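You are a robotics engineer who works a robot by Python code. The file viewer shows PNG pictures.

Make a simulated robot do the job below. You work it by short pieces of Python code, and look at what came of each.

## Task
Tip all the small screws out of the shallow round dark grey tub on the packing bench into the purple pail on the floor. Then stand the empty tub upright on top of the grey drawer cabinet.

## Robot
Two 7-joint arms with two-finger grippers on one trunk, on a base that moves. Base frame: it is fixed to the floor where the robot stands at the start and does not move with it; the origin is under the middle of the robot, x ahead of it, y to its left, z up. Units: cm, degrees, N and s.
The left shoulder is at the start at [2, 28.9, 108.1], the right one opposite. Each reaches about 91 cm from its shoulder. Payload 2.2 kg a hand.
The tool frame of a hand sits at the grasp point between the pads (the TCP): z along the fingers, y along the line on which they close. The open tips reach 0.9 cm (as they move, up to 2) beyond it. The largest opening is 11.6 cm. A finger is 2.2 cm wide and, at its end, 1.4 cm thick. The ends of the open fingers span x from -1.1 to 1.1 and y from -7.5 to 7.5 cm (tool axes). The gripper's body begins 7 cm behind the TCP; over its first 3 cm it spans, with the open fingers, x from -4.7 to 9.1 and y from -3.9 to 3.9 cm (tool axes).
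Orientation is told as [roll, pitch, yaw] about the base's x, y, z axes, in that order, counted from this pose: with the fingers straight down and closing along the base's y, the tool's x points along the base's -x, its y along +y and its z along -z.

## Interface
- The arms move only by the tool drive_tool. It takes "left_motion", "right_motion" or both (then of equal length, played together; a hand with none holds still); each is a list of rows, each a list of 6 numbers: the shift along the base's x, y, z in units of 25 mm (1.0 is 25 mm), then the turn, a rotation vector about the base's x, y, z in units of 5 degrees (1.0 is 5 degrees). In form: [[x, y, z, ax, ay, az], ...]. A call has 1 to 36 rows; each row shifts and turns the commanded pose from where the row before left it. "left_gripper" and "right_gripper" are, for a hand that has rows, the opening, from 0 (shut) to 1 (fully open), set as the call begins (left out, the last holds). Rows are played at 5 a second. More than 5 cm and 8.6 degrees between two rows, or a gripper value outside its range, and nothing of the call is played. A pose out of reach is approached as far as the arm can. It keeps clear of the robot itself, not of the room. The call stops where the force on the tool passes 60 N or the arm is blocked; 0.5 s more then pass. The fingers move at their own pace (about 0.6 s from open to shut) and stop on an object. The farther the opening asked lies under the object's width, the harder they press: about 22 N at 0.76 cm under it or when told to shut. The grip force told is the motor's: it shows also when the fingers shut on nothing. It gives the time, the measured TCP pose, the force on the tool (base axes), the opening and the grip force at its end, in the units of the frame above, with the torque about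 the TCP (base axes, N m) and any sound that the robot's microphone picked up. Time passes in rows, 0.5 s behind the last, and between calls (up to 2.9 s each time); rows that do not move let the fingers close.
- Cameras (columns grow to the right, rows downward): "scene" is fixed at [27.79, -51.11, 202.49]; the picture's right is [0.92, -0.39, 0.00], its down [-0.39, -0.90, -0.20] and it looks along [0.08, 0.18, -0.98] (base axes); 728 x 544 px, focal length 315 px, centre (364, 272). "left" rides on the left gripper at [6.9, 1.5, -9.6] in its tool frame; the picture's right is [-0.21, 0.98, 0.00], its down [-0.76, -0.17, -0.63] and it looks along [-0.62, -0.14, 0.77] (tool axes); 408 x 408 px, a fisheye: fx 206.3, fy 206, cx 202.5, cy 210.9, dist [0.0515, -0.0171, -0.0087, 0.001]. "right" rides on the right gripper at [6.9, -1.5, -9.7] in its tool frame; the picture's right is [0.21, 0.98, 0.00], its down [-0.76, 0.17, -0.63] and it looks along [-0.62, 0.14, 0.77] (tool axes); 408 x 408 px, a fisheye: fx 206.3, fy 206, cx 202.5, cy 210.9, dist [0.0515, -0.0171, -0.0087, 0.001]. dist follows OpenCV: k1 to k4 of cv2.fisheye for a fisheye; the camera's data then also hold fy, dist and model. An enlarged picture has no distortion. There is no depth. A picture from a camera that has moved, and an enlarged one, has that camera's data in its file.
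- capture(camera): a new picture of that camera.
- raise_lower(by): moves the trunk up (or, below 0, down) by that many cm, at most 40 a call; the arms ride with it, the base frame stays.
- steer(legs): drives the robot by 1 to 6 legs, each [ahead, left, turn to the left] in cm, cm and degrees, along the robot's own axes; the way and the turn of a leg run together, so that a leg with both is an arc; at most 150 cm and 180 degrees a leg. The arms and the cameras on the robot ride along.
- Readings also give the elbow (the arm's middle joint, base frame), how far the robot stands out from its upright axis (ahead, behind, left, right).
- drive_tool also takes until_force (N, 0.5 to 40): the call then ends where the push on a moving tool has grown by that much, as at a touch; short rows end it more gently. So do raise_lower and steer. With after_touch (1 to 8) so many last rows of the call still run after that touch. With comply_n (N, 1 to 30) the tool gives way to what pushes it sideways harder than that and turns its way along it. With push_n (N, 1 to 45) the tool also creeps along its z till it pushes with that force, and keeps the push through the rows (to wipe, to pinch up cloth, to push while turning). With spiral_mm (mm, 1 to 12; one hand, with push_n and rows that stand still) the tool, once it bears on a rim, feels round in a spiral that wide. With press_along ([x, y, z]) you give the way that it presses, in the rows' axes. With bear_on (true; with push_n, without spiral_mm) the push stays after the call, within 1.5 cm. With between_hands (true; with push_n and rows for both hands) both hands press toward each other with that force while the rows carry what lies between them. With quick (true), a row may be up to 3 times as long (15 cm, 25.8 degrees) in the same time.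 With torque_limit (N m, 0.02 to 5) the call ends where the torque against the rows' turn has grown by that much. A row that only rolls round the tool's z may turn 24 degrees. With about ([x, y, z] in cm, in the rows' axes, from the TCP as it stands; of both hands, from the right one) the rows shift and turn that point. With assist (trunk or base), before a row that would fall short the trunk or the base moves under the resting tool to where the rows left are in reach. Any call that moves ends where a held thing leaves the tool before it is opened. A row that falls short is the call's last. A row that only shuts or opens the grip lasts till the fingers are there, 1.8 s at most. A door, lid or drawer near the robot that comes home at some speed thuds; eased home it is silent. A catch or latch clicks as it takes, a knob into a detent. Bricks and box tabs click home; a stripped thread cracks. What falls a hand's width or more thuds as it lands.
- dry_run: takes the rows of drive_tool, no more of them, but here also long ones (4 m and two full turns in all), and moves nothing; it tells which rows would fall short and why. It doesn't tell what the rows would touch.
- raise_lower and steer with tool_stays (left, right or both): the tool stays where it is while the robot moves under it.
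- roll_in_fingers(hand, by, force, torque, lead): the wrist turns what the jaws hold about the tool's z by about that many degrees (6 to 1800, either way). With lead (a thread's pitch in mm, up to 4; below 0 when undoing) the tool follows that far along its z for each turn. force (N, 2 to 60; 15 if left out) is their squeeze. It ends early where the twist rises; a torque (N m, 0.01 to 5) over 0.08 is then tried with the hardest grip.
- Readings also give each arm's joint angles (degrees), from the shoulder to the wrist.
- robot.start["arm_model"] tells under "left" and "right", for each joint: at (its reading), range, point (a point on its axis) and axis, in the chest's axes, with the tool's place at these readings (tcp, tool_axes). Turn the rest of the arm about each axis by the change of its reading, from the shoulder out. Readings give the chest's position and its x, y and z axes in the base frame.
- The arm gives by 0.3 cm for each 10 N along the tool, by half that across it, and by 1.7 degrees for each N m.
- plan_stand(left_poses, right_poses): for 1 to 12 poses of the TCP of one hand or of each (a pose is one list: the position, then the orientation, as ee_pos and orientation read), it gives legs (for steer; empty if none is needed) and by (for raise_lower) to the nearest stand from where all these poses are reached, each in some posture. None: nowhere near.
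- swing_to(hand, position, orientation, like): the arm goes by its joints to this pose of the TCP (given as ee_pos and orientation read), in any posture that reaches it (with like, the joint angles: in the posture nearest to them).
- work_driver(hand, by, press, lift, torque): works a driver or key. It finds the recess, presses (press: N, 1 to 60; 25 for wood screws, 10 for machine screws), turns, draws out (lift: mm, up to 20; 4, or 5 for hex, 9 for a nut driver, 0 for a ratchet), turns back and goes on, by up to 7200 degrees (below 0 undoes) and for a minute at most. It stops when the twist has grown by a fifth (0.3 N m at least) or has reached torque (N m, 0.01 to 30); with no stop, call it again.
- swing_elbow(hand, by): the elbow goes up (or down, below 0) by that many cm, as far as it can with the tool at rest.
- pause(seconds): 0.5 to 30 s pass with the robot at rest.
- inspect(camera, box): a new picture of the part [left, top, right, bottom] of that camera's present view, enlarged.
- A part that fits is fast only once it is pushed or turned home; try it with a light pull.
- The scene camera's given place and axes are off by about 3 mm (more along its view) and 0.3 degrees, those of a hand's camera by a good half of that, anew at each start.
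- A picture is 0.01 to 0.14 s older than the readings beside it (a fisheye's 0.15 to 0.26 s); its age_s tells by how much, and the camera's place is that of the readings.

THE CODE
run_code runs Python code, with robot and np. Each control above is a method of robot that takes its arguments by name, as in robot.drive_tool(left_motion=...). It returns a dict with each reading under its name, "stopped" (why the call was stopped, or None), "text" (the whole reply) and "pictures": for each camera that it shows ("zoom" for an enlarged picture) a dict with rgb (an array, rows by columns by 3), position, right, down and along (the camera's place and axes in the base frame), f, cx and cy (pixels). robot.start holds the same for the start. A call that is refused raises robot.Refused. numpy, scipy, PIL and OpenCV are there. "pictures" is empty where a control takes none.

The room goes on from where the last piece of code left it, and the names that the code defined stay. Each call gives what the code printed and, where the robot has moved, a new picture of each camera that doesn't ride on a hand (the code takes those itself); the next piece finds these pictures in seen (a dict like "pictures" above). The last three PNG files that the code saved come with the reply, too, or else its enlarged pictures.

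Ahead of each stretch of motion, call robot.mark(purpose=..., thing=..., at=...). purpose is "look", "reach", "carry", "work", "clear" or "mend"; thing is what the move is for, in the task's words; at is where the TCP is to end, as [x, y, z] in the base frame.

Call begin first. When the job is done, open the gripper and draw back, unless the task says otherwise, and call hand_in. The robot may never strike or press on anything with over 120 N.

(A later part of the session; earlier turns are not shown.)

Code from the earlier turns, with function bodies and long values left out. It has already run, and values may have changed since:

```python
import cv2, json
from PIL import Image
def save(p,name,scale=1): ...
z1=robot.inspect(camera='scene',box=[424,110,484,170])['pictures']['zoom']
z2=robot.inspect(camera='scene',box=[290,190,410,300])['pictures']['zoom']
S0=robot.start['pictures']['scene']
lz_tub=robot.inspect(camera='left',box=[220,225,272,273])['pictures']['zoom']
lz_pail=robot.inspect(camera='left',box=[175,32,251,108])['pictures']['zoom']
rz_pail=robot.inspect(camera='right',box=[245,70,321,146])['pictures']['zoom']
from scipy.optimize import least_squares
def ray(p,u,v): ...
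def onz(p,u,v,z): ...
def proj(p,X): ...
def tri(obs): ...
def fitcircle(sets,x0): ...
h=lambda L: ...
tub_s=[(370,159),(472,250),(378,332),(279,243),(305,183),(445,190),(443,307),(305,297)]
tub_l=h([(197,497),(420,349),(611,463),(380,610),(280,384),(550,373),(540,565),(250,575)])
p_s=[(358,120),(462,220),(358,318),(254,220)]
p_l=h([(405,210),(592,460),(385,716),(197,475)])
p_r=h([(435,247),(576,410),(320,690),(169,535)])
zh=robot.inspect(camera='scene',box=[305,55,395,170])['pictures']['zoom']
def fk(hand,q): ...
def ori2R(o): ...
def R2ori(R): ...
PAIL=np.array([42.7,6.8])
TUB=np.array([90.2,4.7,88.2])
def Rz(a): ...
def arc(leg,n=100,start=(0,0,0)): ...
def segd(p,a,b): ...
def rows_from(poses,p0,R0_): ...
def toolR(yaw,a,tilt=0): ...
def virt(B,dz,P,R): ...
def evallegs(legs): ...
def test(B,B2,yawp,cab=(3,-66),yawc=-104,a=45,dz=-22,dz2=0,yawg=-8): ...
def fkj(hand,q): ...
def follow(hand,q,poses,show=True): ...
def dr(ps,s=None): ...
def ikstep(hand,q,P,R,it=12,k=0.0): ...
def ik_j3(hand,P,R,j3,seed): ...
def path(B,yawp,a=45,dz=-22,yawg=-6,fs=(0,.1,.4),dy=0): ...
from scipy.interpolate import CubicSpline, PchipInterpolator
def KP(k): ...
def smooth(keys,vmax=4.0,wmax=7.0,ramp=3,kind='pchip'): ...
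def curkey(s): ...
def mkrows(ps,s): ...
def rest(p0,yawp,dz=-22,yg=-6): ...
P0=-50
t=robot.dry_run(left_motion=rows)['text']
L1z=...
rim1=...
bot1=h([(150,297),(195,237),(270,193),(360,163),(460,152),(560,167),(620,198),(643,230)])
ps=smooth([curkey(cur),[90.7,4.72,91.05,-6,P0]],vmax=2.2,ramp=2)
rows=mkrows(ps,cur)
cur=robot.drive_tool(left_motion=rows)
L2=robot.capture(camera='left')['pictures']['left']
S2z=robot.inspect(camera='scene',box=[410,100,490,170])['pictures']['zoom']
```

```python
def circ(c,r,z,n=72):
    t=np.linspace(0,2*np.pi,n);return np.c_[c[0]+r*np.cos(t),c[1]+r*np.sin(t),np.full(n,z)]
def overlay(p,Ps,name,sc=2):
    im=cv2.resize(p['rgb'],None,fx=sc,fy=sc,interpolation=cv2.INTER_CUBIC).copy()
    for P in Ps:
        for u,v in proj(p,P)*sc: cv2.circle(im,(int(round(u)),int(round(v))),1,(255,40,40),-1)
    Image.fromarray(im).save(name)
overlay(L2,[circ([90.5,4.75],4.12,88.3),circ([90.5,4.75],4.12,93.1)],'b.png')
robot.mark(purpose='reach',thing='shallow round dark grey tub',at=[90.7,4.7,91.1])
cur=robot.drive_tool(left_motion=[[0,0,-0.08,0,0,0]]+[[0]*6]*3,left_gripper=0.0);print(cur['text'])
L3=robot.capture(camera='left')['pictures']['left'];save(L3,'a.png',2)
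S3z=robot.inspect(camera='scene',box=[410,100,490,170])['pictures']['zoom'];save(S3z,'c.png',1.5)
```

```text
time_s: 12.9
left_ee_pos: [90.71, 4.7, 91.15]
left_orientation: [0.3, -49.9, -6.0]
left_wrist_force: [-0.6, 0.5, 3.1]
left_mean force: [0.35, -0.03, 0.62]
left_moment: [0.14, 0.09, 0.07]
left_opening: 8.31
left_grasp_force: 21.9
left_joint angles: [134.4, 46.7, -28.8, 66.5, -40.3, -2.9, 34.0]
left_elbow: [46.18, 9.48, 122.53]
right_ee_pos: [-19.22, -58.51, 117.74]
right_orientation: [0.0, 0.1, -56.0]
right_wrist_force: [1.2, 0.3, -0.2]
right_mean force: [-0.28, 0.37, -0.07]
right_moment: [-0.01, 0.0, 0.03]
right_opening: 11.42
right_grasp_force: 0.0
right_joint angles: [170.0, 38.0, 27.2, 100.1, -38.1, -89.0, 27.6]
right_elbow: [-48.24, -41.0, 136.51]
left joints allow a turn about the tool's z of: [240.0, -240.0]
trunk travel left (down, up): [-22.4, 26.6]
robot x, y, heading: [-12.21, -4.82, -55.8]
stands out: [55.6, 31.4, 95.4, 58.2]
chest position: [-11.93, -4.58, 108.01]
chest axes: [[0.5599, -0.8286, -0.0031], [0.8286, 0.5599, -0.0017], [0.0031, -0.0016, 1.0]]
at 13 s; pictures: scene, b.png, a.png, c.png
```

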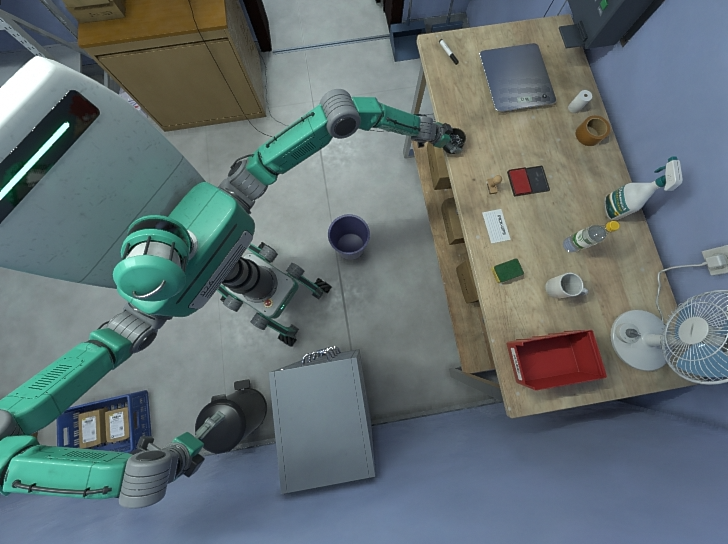

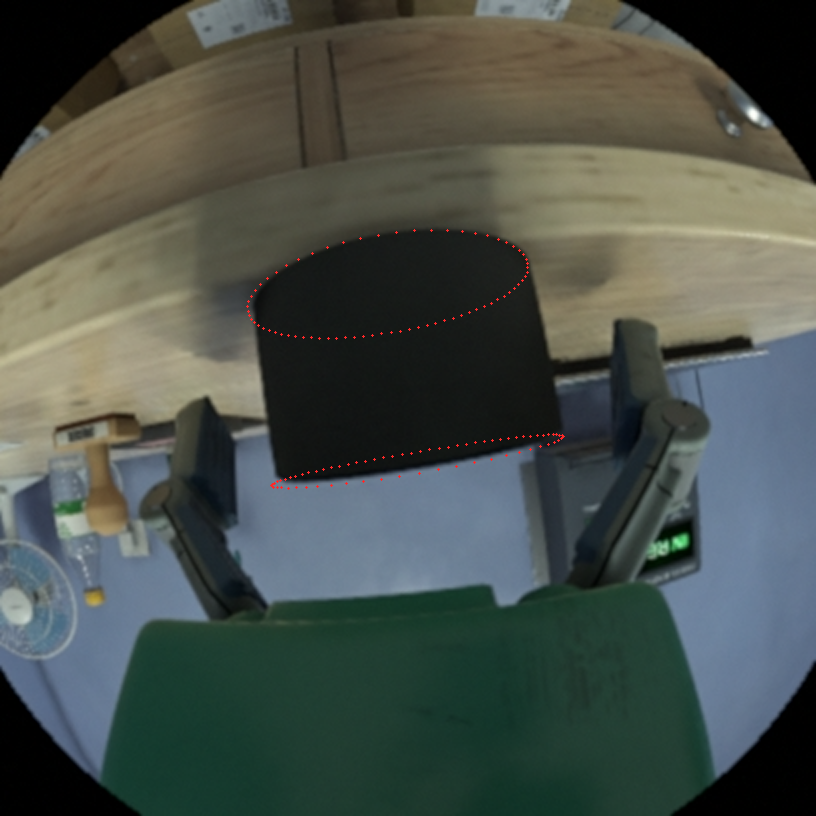

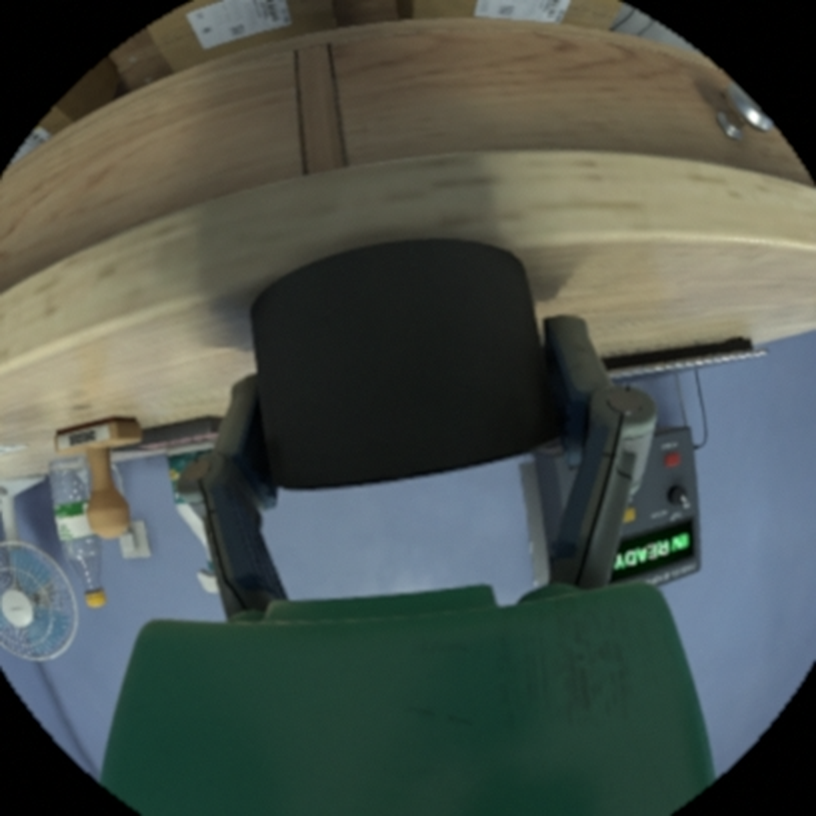

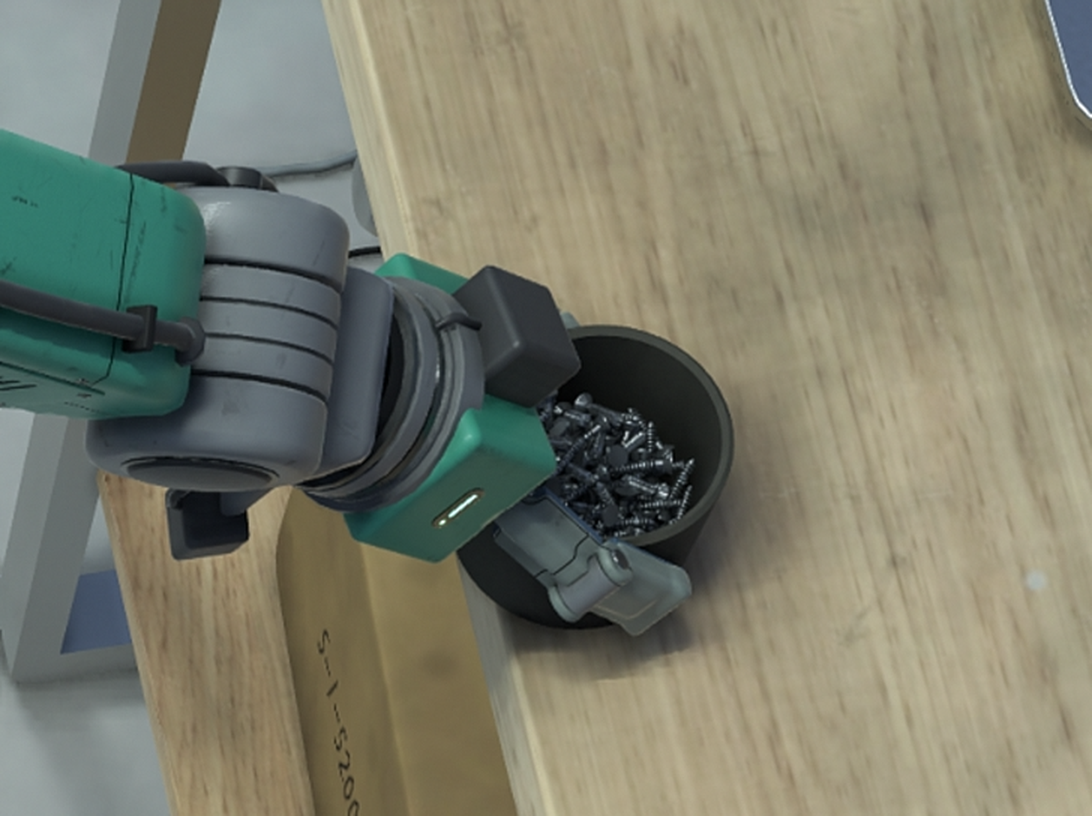

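```python
GR=dict(cur)
print([onz(zh,705/1.5,400/1.5,z).round(1) for z in (131,133,135)])
def pourkeys(yawp,dz=0,tz=((0,33.5,-4),(30,31.5,-4),(60,30,-4.2),(90,30,-3.8),(110,30.3,-2.8),(125,31.5,-1.8),(140,34,-1),(150,36,-.5))):
    p=np.array([np.cos(np.radians(yawp)),np.sin(np.radians(yawp))])
    return [[*(PAIL+o*p),z-dz,yawp,P0+t] for t,z,o in tz]
def carrykeys(yawp,dz):
    Y=lambda f:-6+(yawp+6)*f
    return [[89.6,4.8,94.2,-6,P0],[85,5,95.3,-6,P0],[75.5,5.5,90,Y(.03),P0],[68,6,73,Y(.15),P0],[57,8,60,Y(.5),P0],pourkeys(yawp,dz)[0]]
DZ=-21.5
for yawp in (-75,-85,-95,-105):
    pk=pourkeys(yawp,DZ)
    ks=carrykeys(yawp,DZ)+pk[1:]+[[42.7,8,37-DZ,yawp,P0+100],[42.7,7,39-DZ,yawp,P0+50],[42.7,5,45-DZ,yawp,P0]]
    print(yawp,dr([KP(k) for k in ks],cur))
Bn=cur['robot x, y, heading']
yawp=-90;ks=carrykeys(yawp,DZ)+pourkeys(yawp,DZ)[1:]
follow('left',cur['left_joint angles'],[virt(Bn,0,*KP(k)) for k in ks]);
ps=smooth([curkey(cur)]+carrykeys(-90,DZ),vmax=3.2,wmax=5.5,ramp=3)
print(len(ps));print(np.array([p for p,_ in ps]).round(1))
```

```text
[array([ 52.2,   0.3, 131. ]), array([ 51.5,  -1.2, 133. ]), array([ 50.8,  -2.6, 135. ])]
-75 every row is in reach
-85 every row is in reach
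-95 every row is in reach
-105 every row is in reach
    [49. 90. 94.] [140.  45. -32.  70. -41.  -4.  33.] err 0.0 elbow [ 20.  56. 125.]
    [47. 86. 95.] [144.  36. -41.  84. -39.   4.  38.] err 0.0 elbow [ 20.  52. 129.]
    [41. 78. 90.] [138.  26. -49. 106. -31.  27.  38.] err 0.0 elbow [ 25.  47. 130.]
    [36. 72. 73.] [114.  35. -37. 110. -24.  55.  26.] err 0.0 elbow [ 29.  52. 118.]
    [28. 64. 60.] [ 85.  45. -23. 102. -44.  78.  12.] err 0.0 elbow [ 27.  56. 103.]
    [18. 54. 55.] [ 63.  39. -22.  94. -67.  95. -10.] err 0.0 elbow [25. 53. 93.]
    [18. 54. 53.] [ 73.  24. -31. 106. -54.  69.  -6.] err 0.0 elbow [33. 45. 96.]
    [18. 54. 52.] [ 76.   8. -32. 107. -52.  36.   8.] err 0.0 elbow [36. 36. 97.]
    [18. 54. 52.] [ 82.  24.  -4.  95. -70. -28.  14.] err 0.0 elbow [ 34.  44. 101.]
    [19. 54. 52.] [ 74.  21.   3.  80. -57. -55.   3.] err 0.0 elbow [34. 42. 96.]
    [20. 53. 53.] [ 68.  16.   4.  68. -50. -74.  -2.] err 0.0 elbow [33. 39. 92.]
    [20. 53. 56.] [ 62.  13.   2.  57. -47. -91.  -7.] err 0.0 elbow [32. 37. 89.]
    [21. 52. 58.] [  58.   12.    1.   51.  -46. -102.   -9.] err 0.0 elbow [31. 36. 87.]
29
[[90.6  4.7 91.9]
 [90.2  4.8 93.4]
 [88.4  4.9 94.8]
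 [85.3  5.  95.3]
 [82.2  5.1 94.7]
 [79.5  5.3 93.3]
 [77.   5.4 91.4]
 [74.8  5.5 89.2]
 [73.3  5.6 86.5]
 [72.1  5.7 83.6]
 [71.1  5.8 80.6]
 [70.1  5.8 77.6]
 [68.9  5.9 74.7]
 [67.4  6.1 72. ]
 [65.7  6.3 69.4]
 [63.9  6.6 66.9]
 [62.   7.  64.5]
 [60.1  7.4 62.5]
 [58.3  7.7 60.9]
 [56.4  8.1 59.7]
 [54.5  8.5 58.7]
 [52.6  8.8 57.7]
 [50.7  9.2 56.9]
 [48.9  9.6 56.2]
 [47.1  9.9 55.6]
 [45.3 10.3 55.2]
 [44.  10.5 55.1]
 [43.1 10.7 55. ]
 [42.7 10.8 55. ]]
at 13 s; pictures: scene
```

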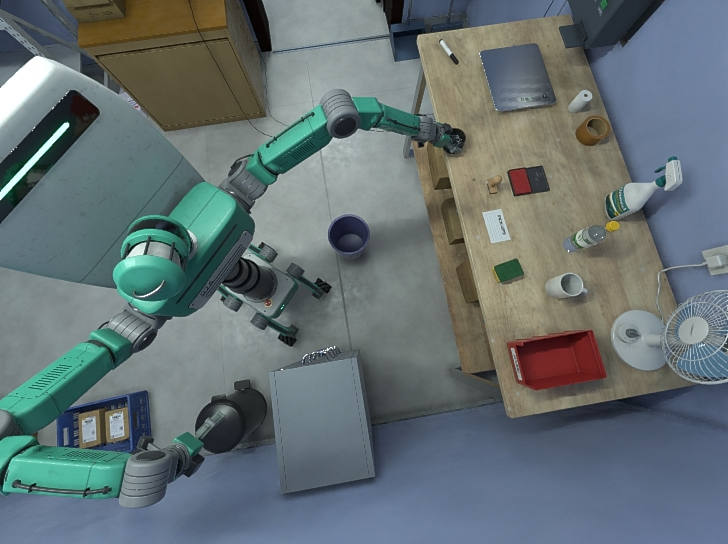

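```python
rows=mkrows(ps,cur)
t=robot.dry_run(left_motion=rows)['text'];print(t)
if 'every row' in t:
    robot.mark(purpose='carry',thing='tub of small screws, to the purple pail',at=[42.7,10.8,33.5])
    cur=robot.drive_tool(left_motion=rows);print(cur['text'])
    L4=robot.capture(camera='left')['pictures']['left'];overlay(L4,[circ(PAIL,12.5,25)],'a.png')
    c=proj(S0,np.array(cur['left_ee_pos']))[0]
    S4z=robot.inspect(camera='scene',box=[int(c[0]-50),int(c[1]-35),int(c[0]+50),int(c[1]+55)])['pictures']['zoom'];save(S4z,'c.png',1.5)
```

```text
every row is in reach
time_s: 19.8
left_ee_pos: [42.86, 10.6, 55.08]
left_orientation: [-0.6, -50.1, -89.8]
left_wrist_force: [-0.7, -0.5, -2.6]
left_moment: [0.01, -0.02, 0.03]
left_opening: 8.23
left_grasp_force: 21.3
left_joint angles: [61.7, 35.3, -24.8, 93.8, -63.5, 98.6, -7.9]
left_elbow: [44.77, 2.34, 91.74]
right_ee_pos: [-19.2, -58.5, 117.74]
right_orientation: [0.0, 0.1, -56.0]
right_wrist_force: [-0.7, 0.1, -0.6]
right_moment: [0.02, 0.0, 0.01]
right_opening: 11.42
right_grasp_force: 0.0
right_joint angles: [169.9, 37.8, 27.2, 100.1, -38.1, -88.9, 27.6]
right_elbow: [-48.12, -40.37, 136.69]
left joints allow a turn about the tool's z of: [170.0, -180.0]
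trunk travel left (down, up): [-22.4, 26.6]
robot x, y, heading: [-12.21, -4.82, -55.8]
stands out: [46.2, 31.4, 69.1, 58.2]
chest position: [-12.07, -4.56, 108.11]
chest axes: [[0.5599, -0.8286, -0.0026], [0.8286, 0.5599, -0.0012], [0.0024, -0.0015, 1.0]]
at 20 s; pictures: scene, a.png, c.png
```

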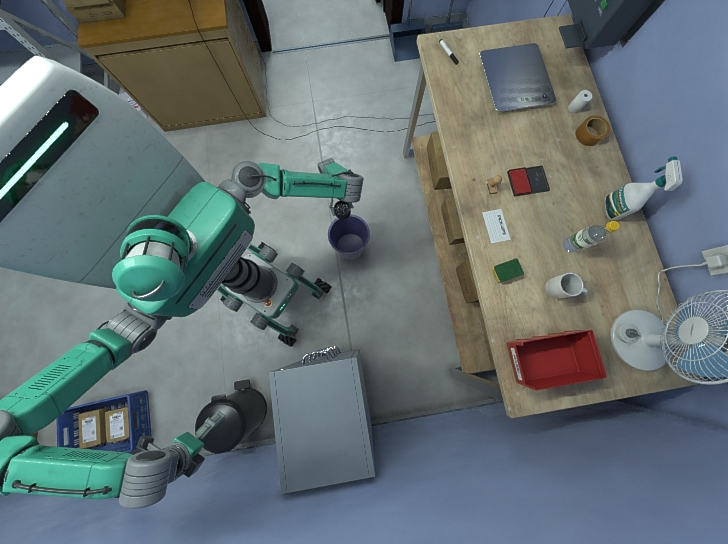

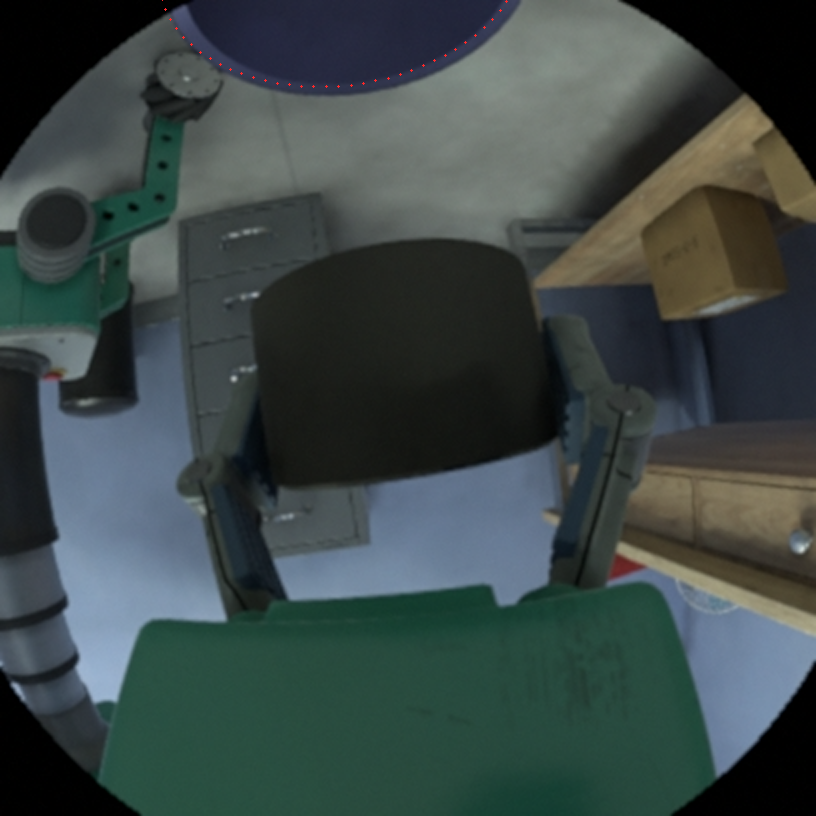

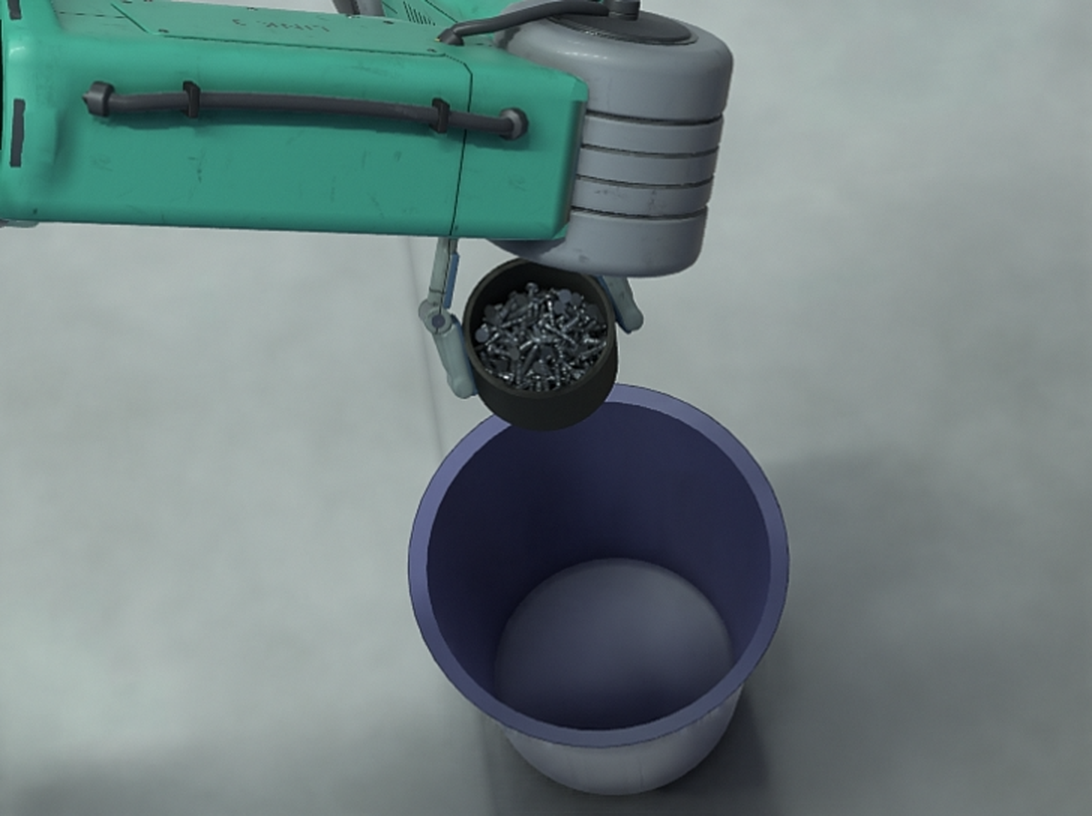

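```python
p4=h([(170,15),(200,54),(260,86),(330,96),(400,86),(470,53),(518,4)])
print(fitcircle([(L4,p4),(lz_pail,p_l)],[42,6,25,12]),fitcircle([(L4,p4),(lz_pail,p_l),(rz_pail,p_r),(z2,p_s)],[42,6,25,12]))
robot.mark(purpose='carry',thing='tub of small screws, to the purple pail',at=[42.8,10.6,34.1])
cur=robot.raise_lower(by=-21);print(cur['text'])
L5=robot.capture(camera='left')['pictures']['left'];overlay(L5,[circ(PAIL,12.5,25)],'a.png')
S5z=robot.inspect(camera='scene',box=[300,185,400,275])['pictures']['zoom'];save(S5z,'c.png',1.5)
R5=robot.capture(camera='right')['pictures']['right'];save(R5,'b.png',2)
```

```text
(array([43.07103409,  6.70941258, 26.52545534, 12.32420143]), np.float64(0.1516344249140218)) (array([42.78569123,  6.42553363, 26.13653934, 12.37316094]), np.float64(0.5027264709084776))
time_s: 22.9
left_ee_pos: [42.79, 10.59, 34.07]
left_orientation: [-0.6, -50.1, -89.8]
left_wrist_force: [-0.8, 0.5, -2.4]
left_moment: [-0.01, -0.04, 0.04]
left_opening: 8.23
left_grasp_force: 20.9
left_joint angles: [61.7, 34.9, -25.4, 94.1, -63.0, 99.2, -7.7]
left_elbow: [44.47, 1.98, 70.91]
right_ee_pos: [-19.17, -58.49, 96.71]
right_orientation: [0.1, 0.1, -55.9]
right_wrist_force: [-0.8, 0.4, -0.1]
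right_moment: [0.01, 0.02, 0.0]
right_opening: 11.42
right_grasp_force: 0.0
right_joint angles: [169.9, 37.7, 27.2, 99.9, -38.0, -89.0, 27.5]
right_elbow: [-48.28, -40.51, 115.62]
trunk travel left (down, up): [-1.4, 47.6]
robot x, y, heading: [-12.21, -4.82, -55.8]
stands out: [46.2, 31.4, 69.0, 58.2]
chest position: [-12.0, -4.59, 86.9]
chest axes: [[0.5599, -0.8286, -0.0025], [0.8286, 0.5599, -0.0012], [0.0024, -0.0014, 1.0]]
at 23 s; pictures: scene, a.png, c.png, b.png
```

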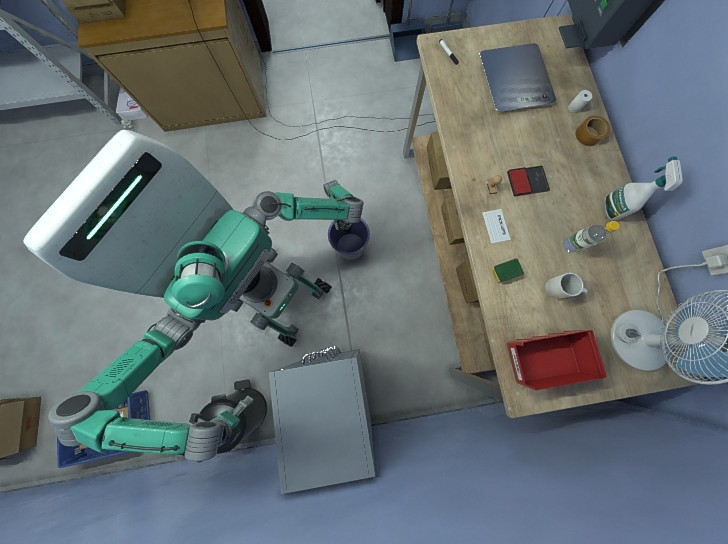

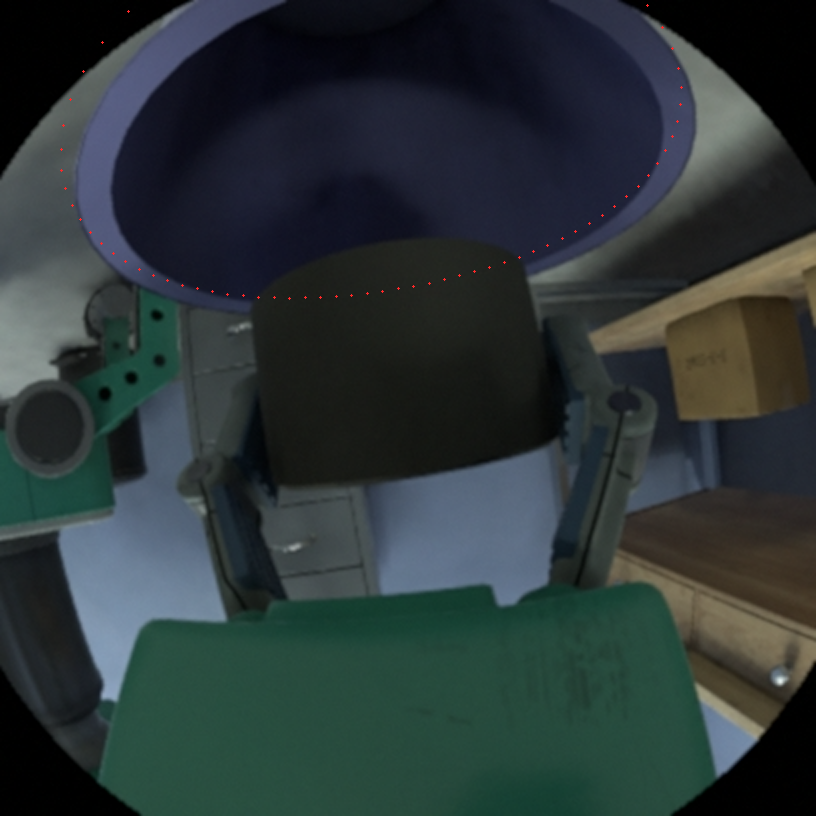

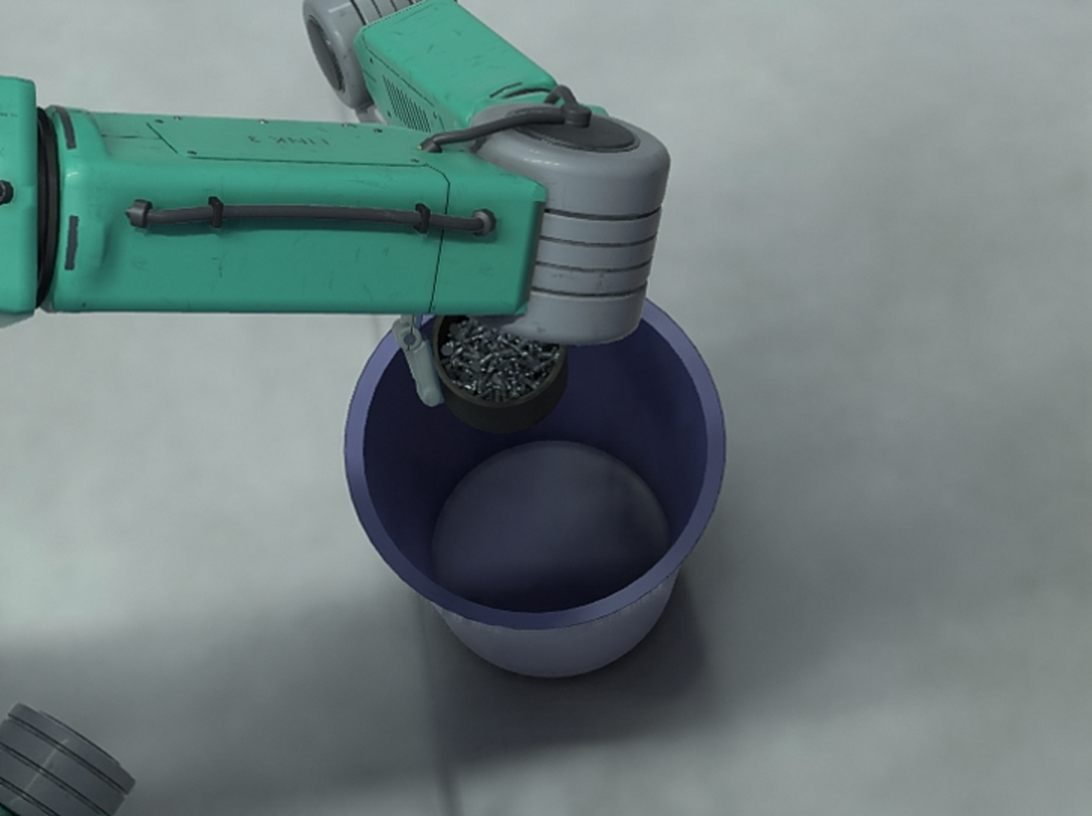

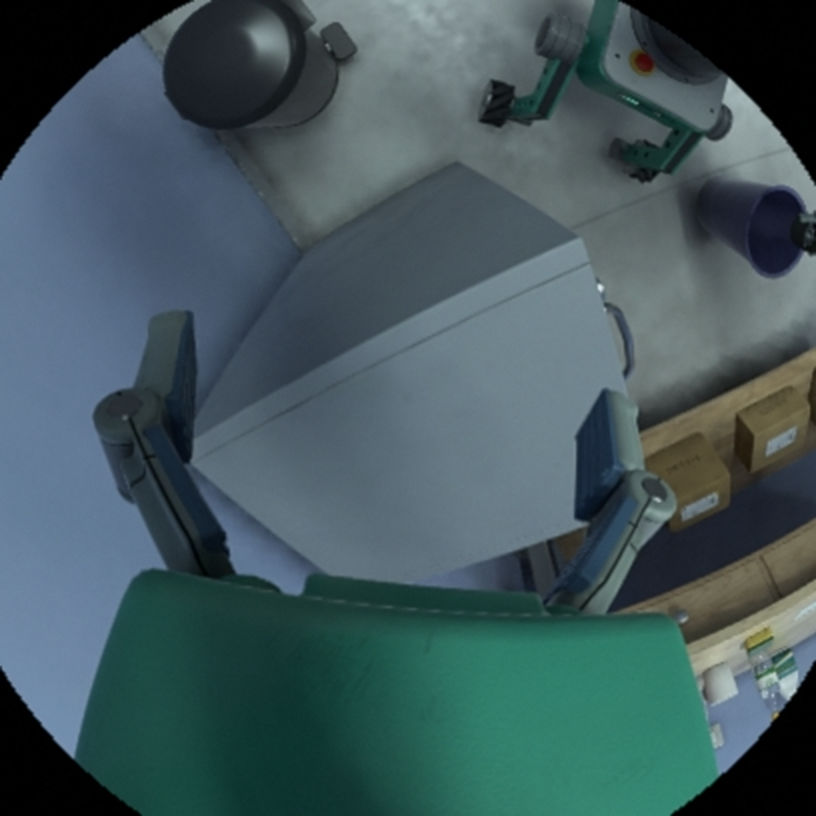

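```python
p5=h([(190,5),(140,50),(95,115),(76,185),(90,238),(135,280),(200,305),(245,311),(540,272),(610,238),(670,188),(695,115),(675,45)])
f5=fitcircle([(L5,p5),(L4,p4),(lz_pail,p_l)],[42,6,25,12]);print(f5)
PAIL=f5[0][:2].copy()
TZ=((25,32.8,-4),(60,31.2,-4.2),(90,30.8,-3.8),(110,31.2,-2.8),(125,32.6,-1.8),(140,35,-1),(150,37.2,-.5))
pk=pourkeys(-90,0,TZ)
K=np.array([curkey(cur)]+pk);fp=PchipInterpolator(K[:,4],K)
steps=[2,4,6,7,7,7,6,5,4]+[3.5]*18+[4,5,6,6,6,5,4,2,1]
print(len(steps),sum(steps))
ps=[KP(fp(K[0,4]+a)) for a in np.cumsum(steps)]
rows=mkrows(ps,cur)
print(robot.dry_run(left_motion=rows)['text'])
# clearance of a hand hull to the rim
hull=np.array([[x,y,z] for z in np.arange(-7,-27,-1.) for x,y in [(-5.5,-4),(-5.5,0),(-5.5,4),(5,-4),(5,4),(9.5,1.5)]])
rimP=circ(PAIL,11.8,f5[0][2],200)
print([round(float(np.min(np.linalg.norm((hull@R.T+p)[:,None]-rimP[None],axis=2))),1) for p,R in ps])
Rz5=robot.inspect(camera='right',box=[345,80,408,145])['pictures']['zoom'];save(Rz5,'b.png',2)
```

```text
(array([43.13730992,  6.49511947, 26.31791561, 12.30511525]), np.float64(0.3402327732479318))
36 150.0
every row is in reach
[6.5, 7.1, 7.9, 8.8, 9.7, 10.5, 11.2, 11.7, 12.1, 12.4, 12.6, 12.9, 12.7, 12.2, 11.6, 11.1, 10.5, 9.9, 9.4, 8.9, 8.4, 7.9, 7.4, 6.9, 6.5, 6.0, 5.4, 4.9, 4.4, 3.8, 3.5, 3.2, 3.1, 3.1, 3.1, 3.1]
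at 23 s; pictures: scene, b.png
```

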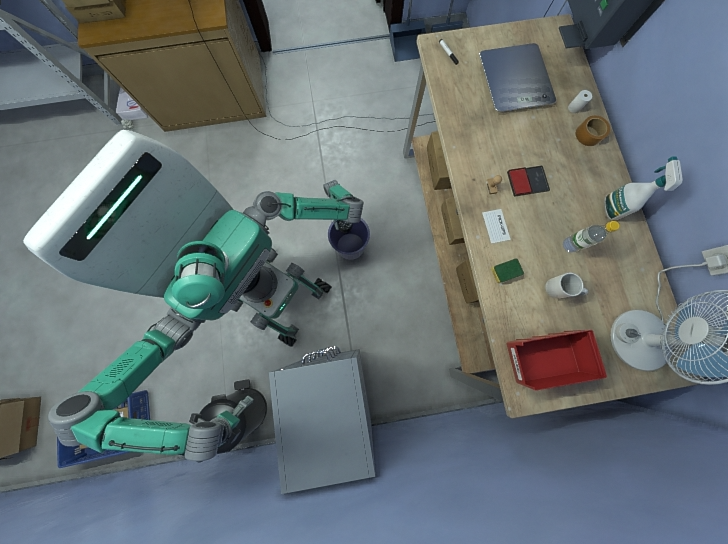

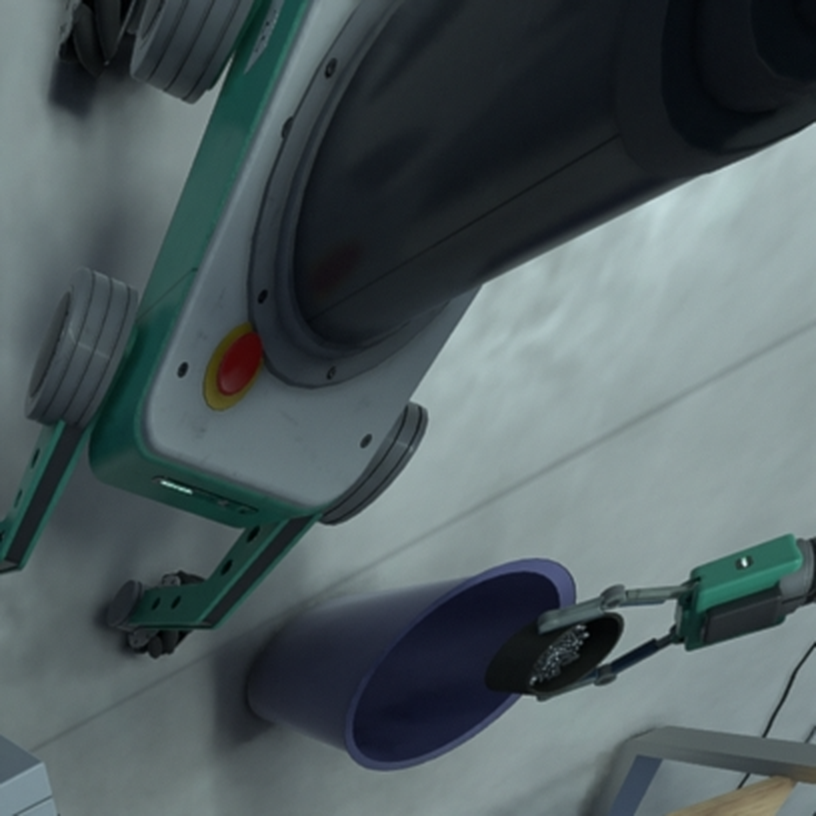

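```python
robot.mark(purpose='work',thing='tip the small screws from the tub into the purple pail',at=[float(v) for v in ps[-1][0]])
cur=robot.drive_tool(left_motion=rows);print(cur['text'])
L6=robot.capture(camera='left')['pictures']['left'];save(L6,'a.png',2)
Rz6=robot.inspect(camera='right',box=[365,100,408,135])['pictures']['zoom'];save(Rz6,'b.png',2)
S6z=robot.inspect(camera='scene',box=[300,195,400,285])['pictures']['zoom'];save(S6z,'c.png',1.5)
```

```text
time_s: 31.3
left_ee_pos: [43.09, 7.11, 37.18]
left_orientation: [179.5, 80.2, 89.2]
left_wrist_force: [-0.2, -0.1, -0.5]
left_moment: [0.01, 0.02, 0.04]
left_opening: 8.16
left_grasp_force: 20.0
left_joint angles: [36.5, -14.6, -84.8, 52.6, -148.5, 96.1, 132.3]
left_elbow: [19.33, -10.84, 58.17]
right_ee_pos: [-19.31, -58.67, 96.7]
right_orientation: [0.2, 0.1, -56.0]
right_wrist_force: [-0.3, 0.2, 0.0]
right_moment: [-0.01, -0.02, 0.01]
right_opening: 11.42
right_grasp_force: 0.0
right_joint angles: [170.0, 37.7, 27.1, 100.1, -38.0, -88.8, 27.6]
right_elbow: [-48.28, -40.51, 115.62]
left joints allow a turn about the tool's z of: [310.0, -50.0]
trunk travel left (down, up): [-1.4, 47.6]
robot x, y, heading: [-12.21, -4.82, -55.8]
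stands out: [46.2, 31.3, 57.9, 58.4]
chest position: [-12.21, -4.71, 86.93]
chest axes: [[0.5599, -0.8286, -0.003], [0.8286, 0.5599, 0.0011], [0.0008, -0.0031, 1.0]]
at 31 s; pictures: scene, a.png, b.png, c.png
```

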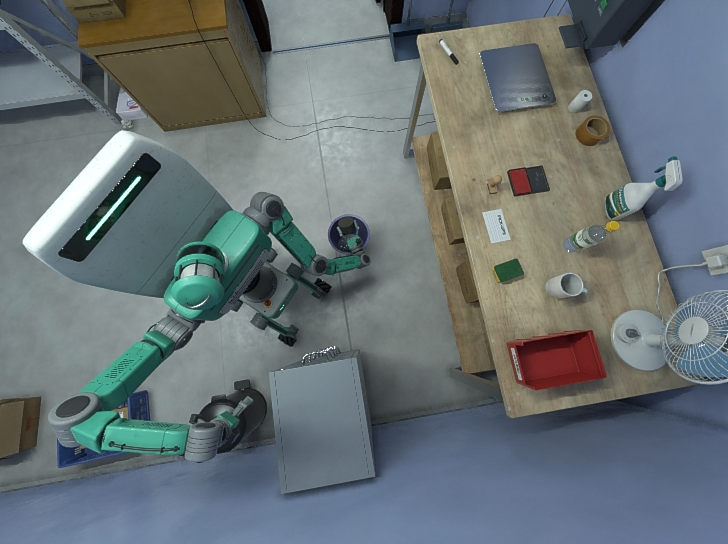

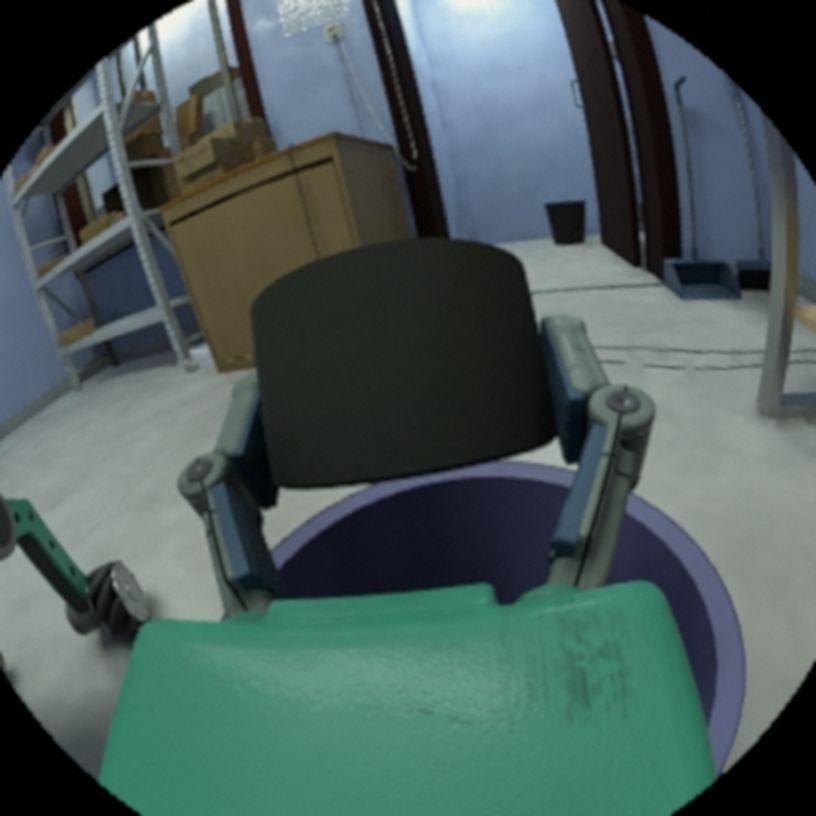

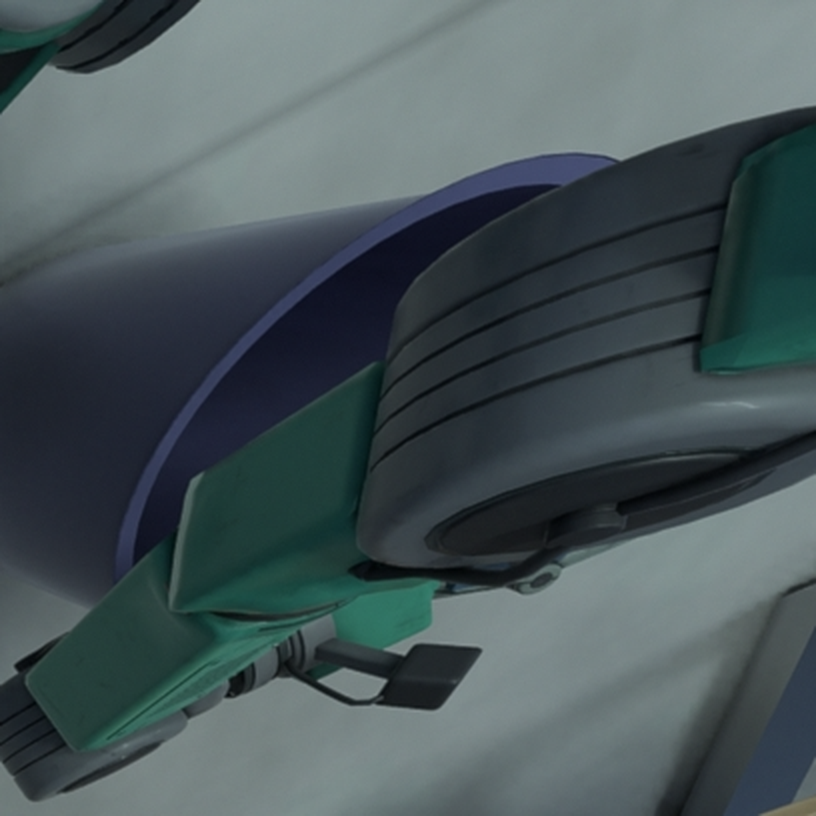

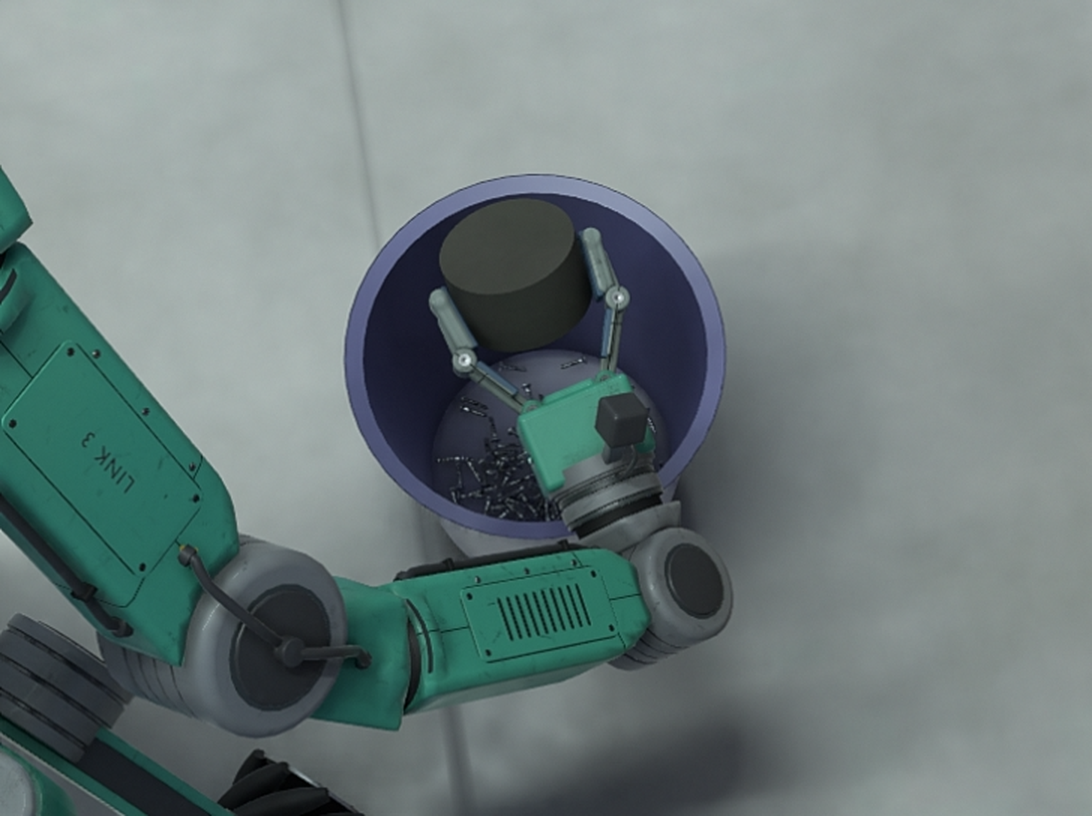

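```python
k0=curkey(cur);print(k0)
up=[[43.1,7.0,39.5,-90,P0+120],[43.2,6.5,43,-90,P0+80],[43.5,3,50,-86,P0+40],[44,-12,64,-76,P0]]
Bn=cur['robot x, y, heading']
def back(k,turn,dz):   # where a later pose lies in today's frame
    b=np.array([Bn[0],Bn[1],0]);p=Rz(-turn)@(np.array(k[:3])-b)+b-[0,0,dz];return [*p,k[3]-turn,k[4]]
for turn in (-15,-22,-28):
    ks=up+[back([3,-66,85,-104,P0],turn,21),back([3,-66,80.2,-104,P0],turn,21),back([5.5,-56,91,-104,P0],turn,21)]
    print(turn,dr([KP(k) for k in ks],cur))
ps=smooth([k0]+up,vmax=4,wmax=7.5,ramp=3);rows=mkrows(ps,cur);print(len(rows))
print(robot.dry_run(left_motion=rows)['text'])
print([round(float(np.min(np.linalg.norm((hull@R.T+p)[:,None]-rimP[None],axis=2))),1) for p,R in ps])
follow('left',cur['left_joint angles'],[virt(Bn,-21,*KP(k)) for k in ks]);
```

```text
[43.09, 7.11, 37.18, np.float64(-90.30729568841426), np.float64(99.79963408102023)]
-15 row 2, 3, 4, 5, 6, 7 (row 2: the arm would meet the robot's body; short by 3.5 cm and 40.0 degrees; another po
-22 row 2, 3, 4, 5, 6, 7 (row 2: the arm would meet the robot's body; short by 3.5 cm and 40.0 degrees; another po
-28 row 2, 3, 4, 5, 6, 7 (row 2: the arm would meet the robot's body; short by 3.5 cm and 40.0 degrees; another po
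24
left hand would fall short: row 5, 15, 16, 17, 18, 19, 20, 21, 22, 23, 24 (row 5: the arm would meet the robot's body; short by 0.5 cm and 6.0 degrees; another posture of the arm reaches the last pose; with assist the robot looks for a place from which the rows are in reach)
[3.7, 4.8, 6.4, 8.3, 10.0, 11.5, 13.1, 14.7, 16.4, 18.2, 20.1, 22.1, 24.1, 26.2, 28.3, 29.1, 29.5, 30.4, 31.7, 33.6, 34.3, 34.7, 35.0, 35.2]
    [21. 52. 60.] [  49.  -28.  -78.   87. -131.   65.  114.] err 0.0 elbow [27. 15. 86.]
    [22. 52. 64.] [ 75. -24. -59. 117. -86.  46.  59.] err 0.0 elbow [35. 17. 98.]
    [25. 50. 71.] [ 90.  -7. -57. 131. -63.  75.  19.] err 0.0 elbow [ 39.  27. 107.]
    [38. 42. 85.] [114.  -7. -50. 141. -54.  95.  22.] err 0.0 elbow [ 36.  27. 121.]
    [62.  9. 85.] [127. -44. -17. 102. -33.  36.  63.] err 0.0 elbow [ 25.   4. 122.]
    [62.  9. 80.] [118. -45. -20.  99. -26.  38.  59.] err 0.0 elbow [ 27.   4. 118.]
    [53. 12. 91.] [146. -51. -10. 125. -35.  48.  66.] err 0.0 elbow [ 18.   1. 126.]
at 31 s; pictures: scene
```

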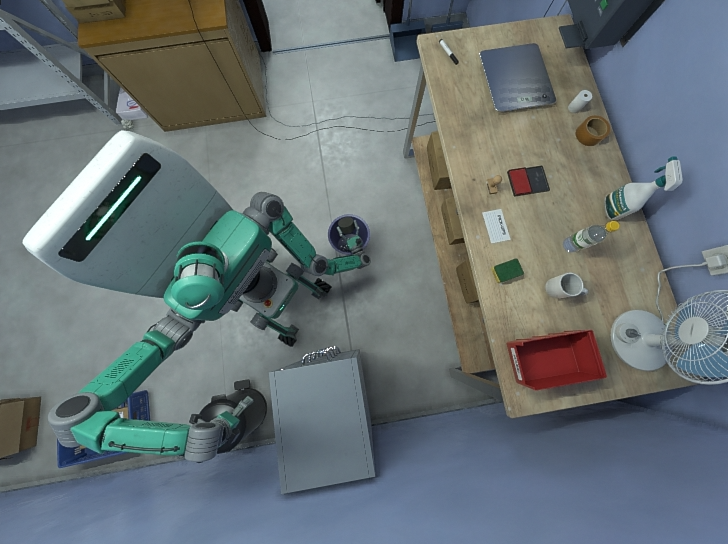

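```python
V={'A':[[43.5,7.0,35,-75,P0+120],[44,6.5,36,-60,P0+80],[48,3,44,-60,P0+40],[52,-12,64,-70,P0]],
   'B':[[43.5,7.0,37.5,-65,P0+120],[45,6.5,40,-45,P0+80],[50,2,48,-45,P0+40],[54,-14,64,-60,P0]],
   'C':[[43.1,8.0,33,-90,P0+120],[43.1,9,32,-90,P0+80],[45,6,38,-86,P0+40],[52,-12,64,-76,P0]],
   'D':[[44,7.5,37,-75,P0+120],[46,7,38,-65,P0+80],[52,3,46,-65,P0+40],[56,-14,64,-70,P0]]}
for n,up in V.items():
    for turn in (-28,-40):
        ks=up+[back([3,-66,85,-104,P0],turn,21),back([3,-66,80.2,-104,P0],turn,21),back([5.5,-56,91,-104,P0],turn,21)]
        print(n,turn,dr([KP(k) for k in ks],cur))
    follow('left',cur['left_joint angles'],[virt(Bn,-21,*KP(k)) for k in ks]);
```

```text
A -28 every row is in reach
A -40 every row is in reach
    [22. 53. 56.] [  48.  -16.  -75.   69. -128.   79.  123.] err 0.0 elbow [28. 22. 84.]
    [22. 53. 57.] [ 66. -14. -61.  98. -93.  59.  94.] err 0.0 elbow [34. 23. 92.]
    [27. 54. 65.] [ 81.  -6. -55. 120. -54.  71.  49.] err 0.0 elbow [ 38.  28. 101.]
    [42. 49. 85.] [105.  -8. -59. 130. -50.  96.  39.] err 0.0 elbow [ 38.  27. 116.]
    [59. 21. 85.] [118. -49. -36. 115. -30.  49.  73.] err 0.0 elbow [ 26.   3. 118.]
    [59. 21. 80.] [111. -48. -37. 112. -23.  49.  68.] err 0.0 elbow [ 27.   3. 115.]
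    [49. 23. 91.] [132. -59. -33. 137. -34.  62.  76.] err 0.0 elbow [ 19.  -1. 120.]
B -28 every row is in reach
B -40 every row is in reach
    [22. 53. 58.] [  52.  -12.  -74.   70. -127.   86.  123.] err 0.0 elbow [30. 24. 85.]
    [23. 54. 61.] [ 69. -10. -64.  99. -95.  70. 103.] err 0.0 elbow [36. 25. 94.]
    [29. 55. 69.] [ 84.  -9. -61. 122. -58.  72.  69.] err 0.0 elbow [ 38.  26. 103.]
    [45. 50. 85.] [101. -16. -62. 129. -39.  91.  53.] err 0.0 elbow [ 37.  22. 114.]
    [59. 21. 85.] [112. -54. -45. 115. -31.  52.  80.] err 0.0 elbow [ 25.   1. 115.]
    [59. 21. 80.] [105. -52. -45. 112. -24.  52.  75.] err 0.0 elbow [ 26.   2. 112.]
    [49. 23. 91.] [123. -64. -44. 137. -35.  66.  83.] err 0.0 elbow [ 18.  -3. 116.]
C -28 row 4, 5 (row 4: joint 1, 5 at its end; short by 13.3 cm and 18.0 degrees; another posture of the arm reaches 
C -40 row 4, 5 (row 4: joint 1, 5 at its end; short by 13.3 cm and 18.0 degrees; another posture of the arm reaches 
    [20. 53. 54.] [  44.  -22.  -77.   74. -131.   67.  122.] err 0.0 elbow [26. 18. 82.]
    [20. 54. 53.] [ 65. -16. -52. 102. -82.  37.  62.] err 0.0 elbow [33. 21. 91.]
    [23. 53. 59.] [ 75.   0. -49. 115. -51.  72.  18.] err 0.0 elbow [37. 31. 97.]
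    [42. 49. 85.] [111.  -2. -55. 127. -58.  92.  31.] err 0.0 elbow [ 37.  30. 120.]
    [59. 21. 85.] [124. -43. -27. 115. -28.  45.  64.] err 0.0 elbow [ 27.   6. 121.]
    [59. 21. 80.] [115. -42. -29. 112. -21.  47.  59.] err 0.0 elbow [ 28.   6. 118.]
    [49. 23. 91.] [140. -50. -22. 137. -32.  56.  66.] err 0.0 elbow [ 20.   2. 125.]
D -28 every row is in reach
D -40 every row is in reach
    [21. 53. 58.] [  50.  -16.  -76.   73. -129.   78.  120.] err 0.0 elbow [29. 22. 85.]
    [23. 55. 59.] [ 68. -13. -62.  99. -94.  58.  89.] err 0.0 elbow [35. 24. 93.]
    [30. 58. 67.] [ 85.  -1. -58. 115. -62.  70.  48.] err 0.0 elbow [ 38.  31. 103.]
    [46. 51. 85.] [108.  -5. -57. 121. -52.  89.  42.] err 0.0 elbow [ 37.  29. 118.]
    [59. 21. 85.] [121. -47. -32. 115. -29.  48.  70.] err 0.0 elbow [ 26.   4. 119.]
    [59. 21. 80.] [113. -46. -34. 112. -22.  48.  65.] err 0.0 elbow [ 28.   4. 116.]
    [49. 23. 91.] [136. -56. -28. 137. -33.  60.  73.] err 0.0 elbow [ 19.  -0. 122.]
at 31 s; pictures: scene
```

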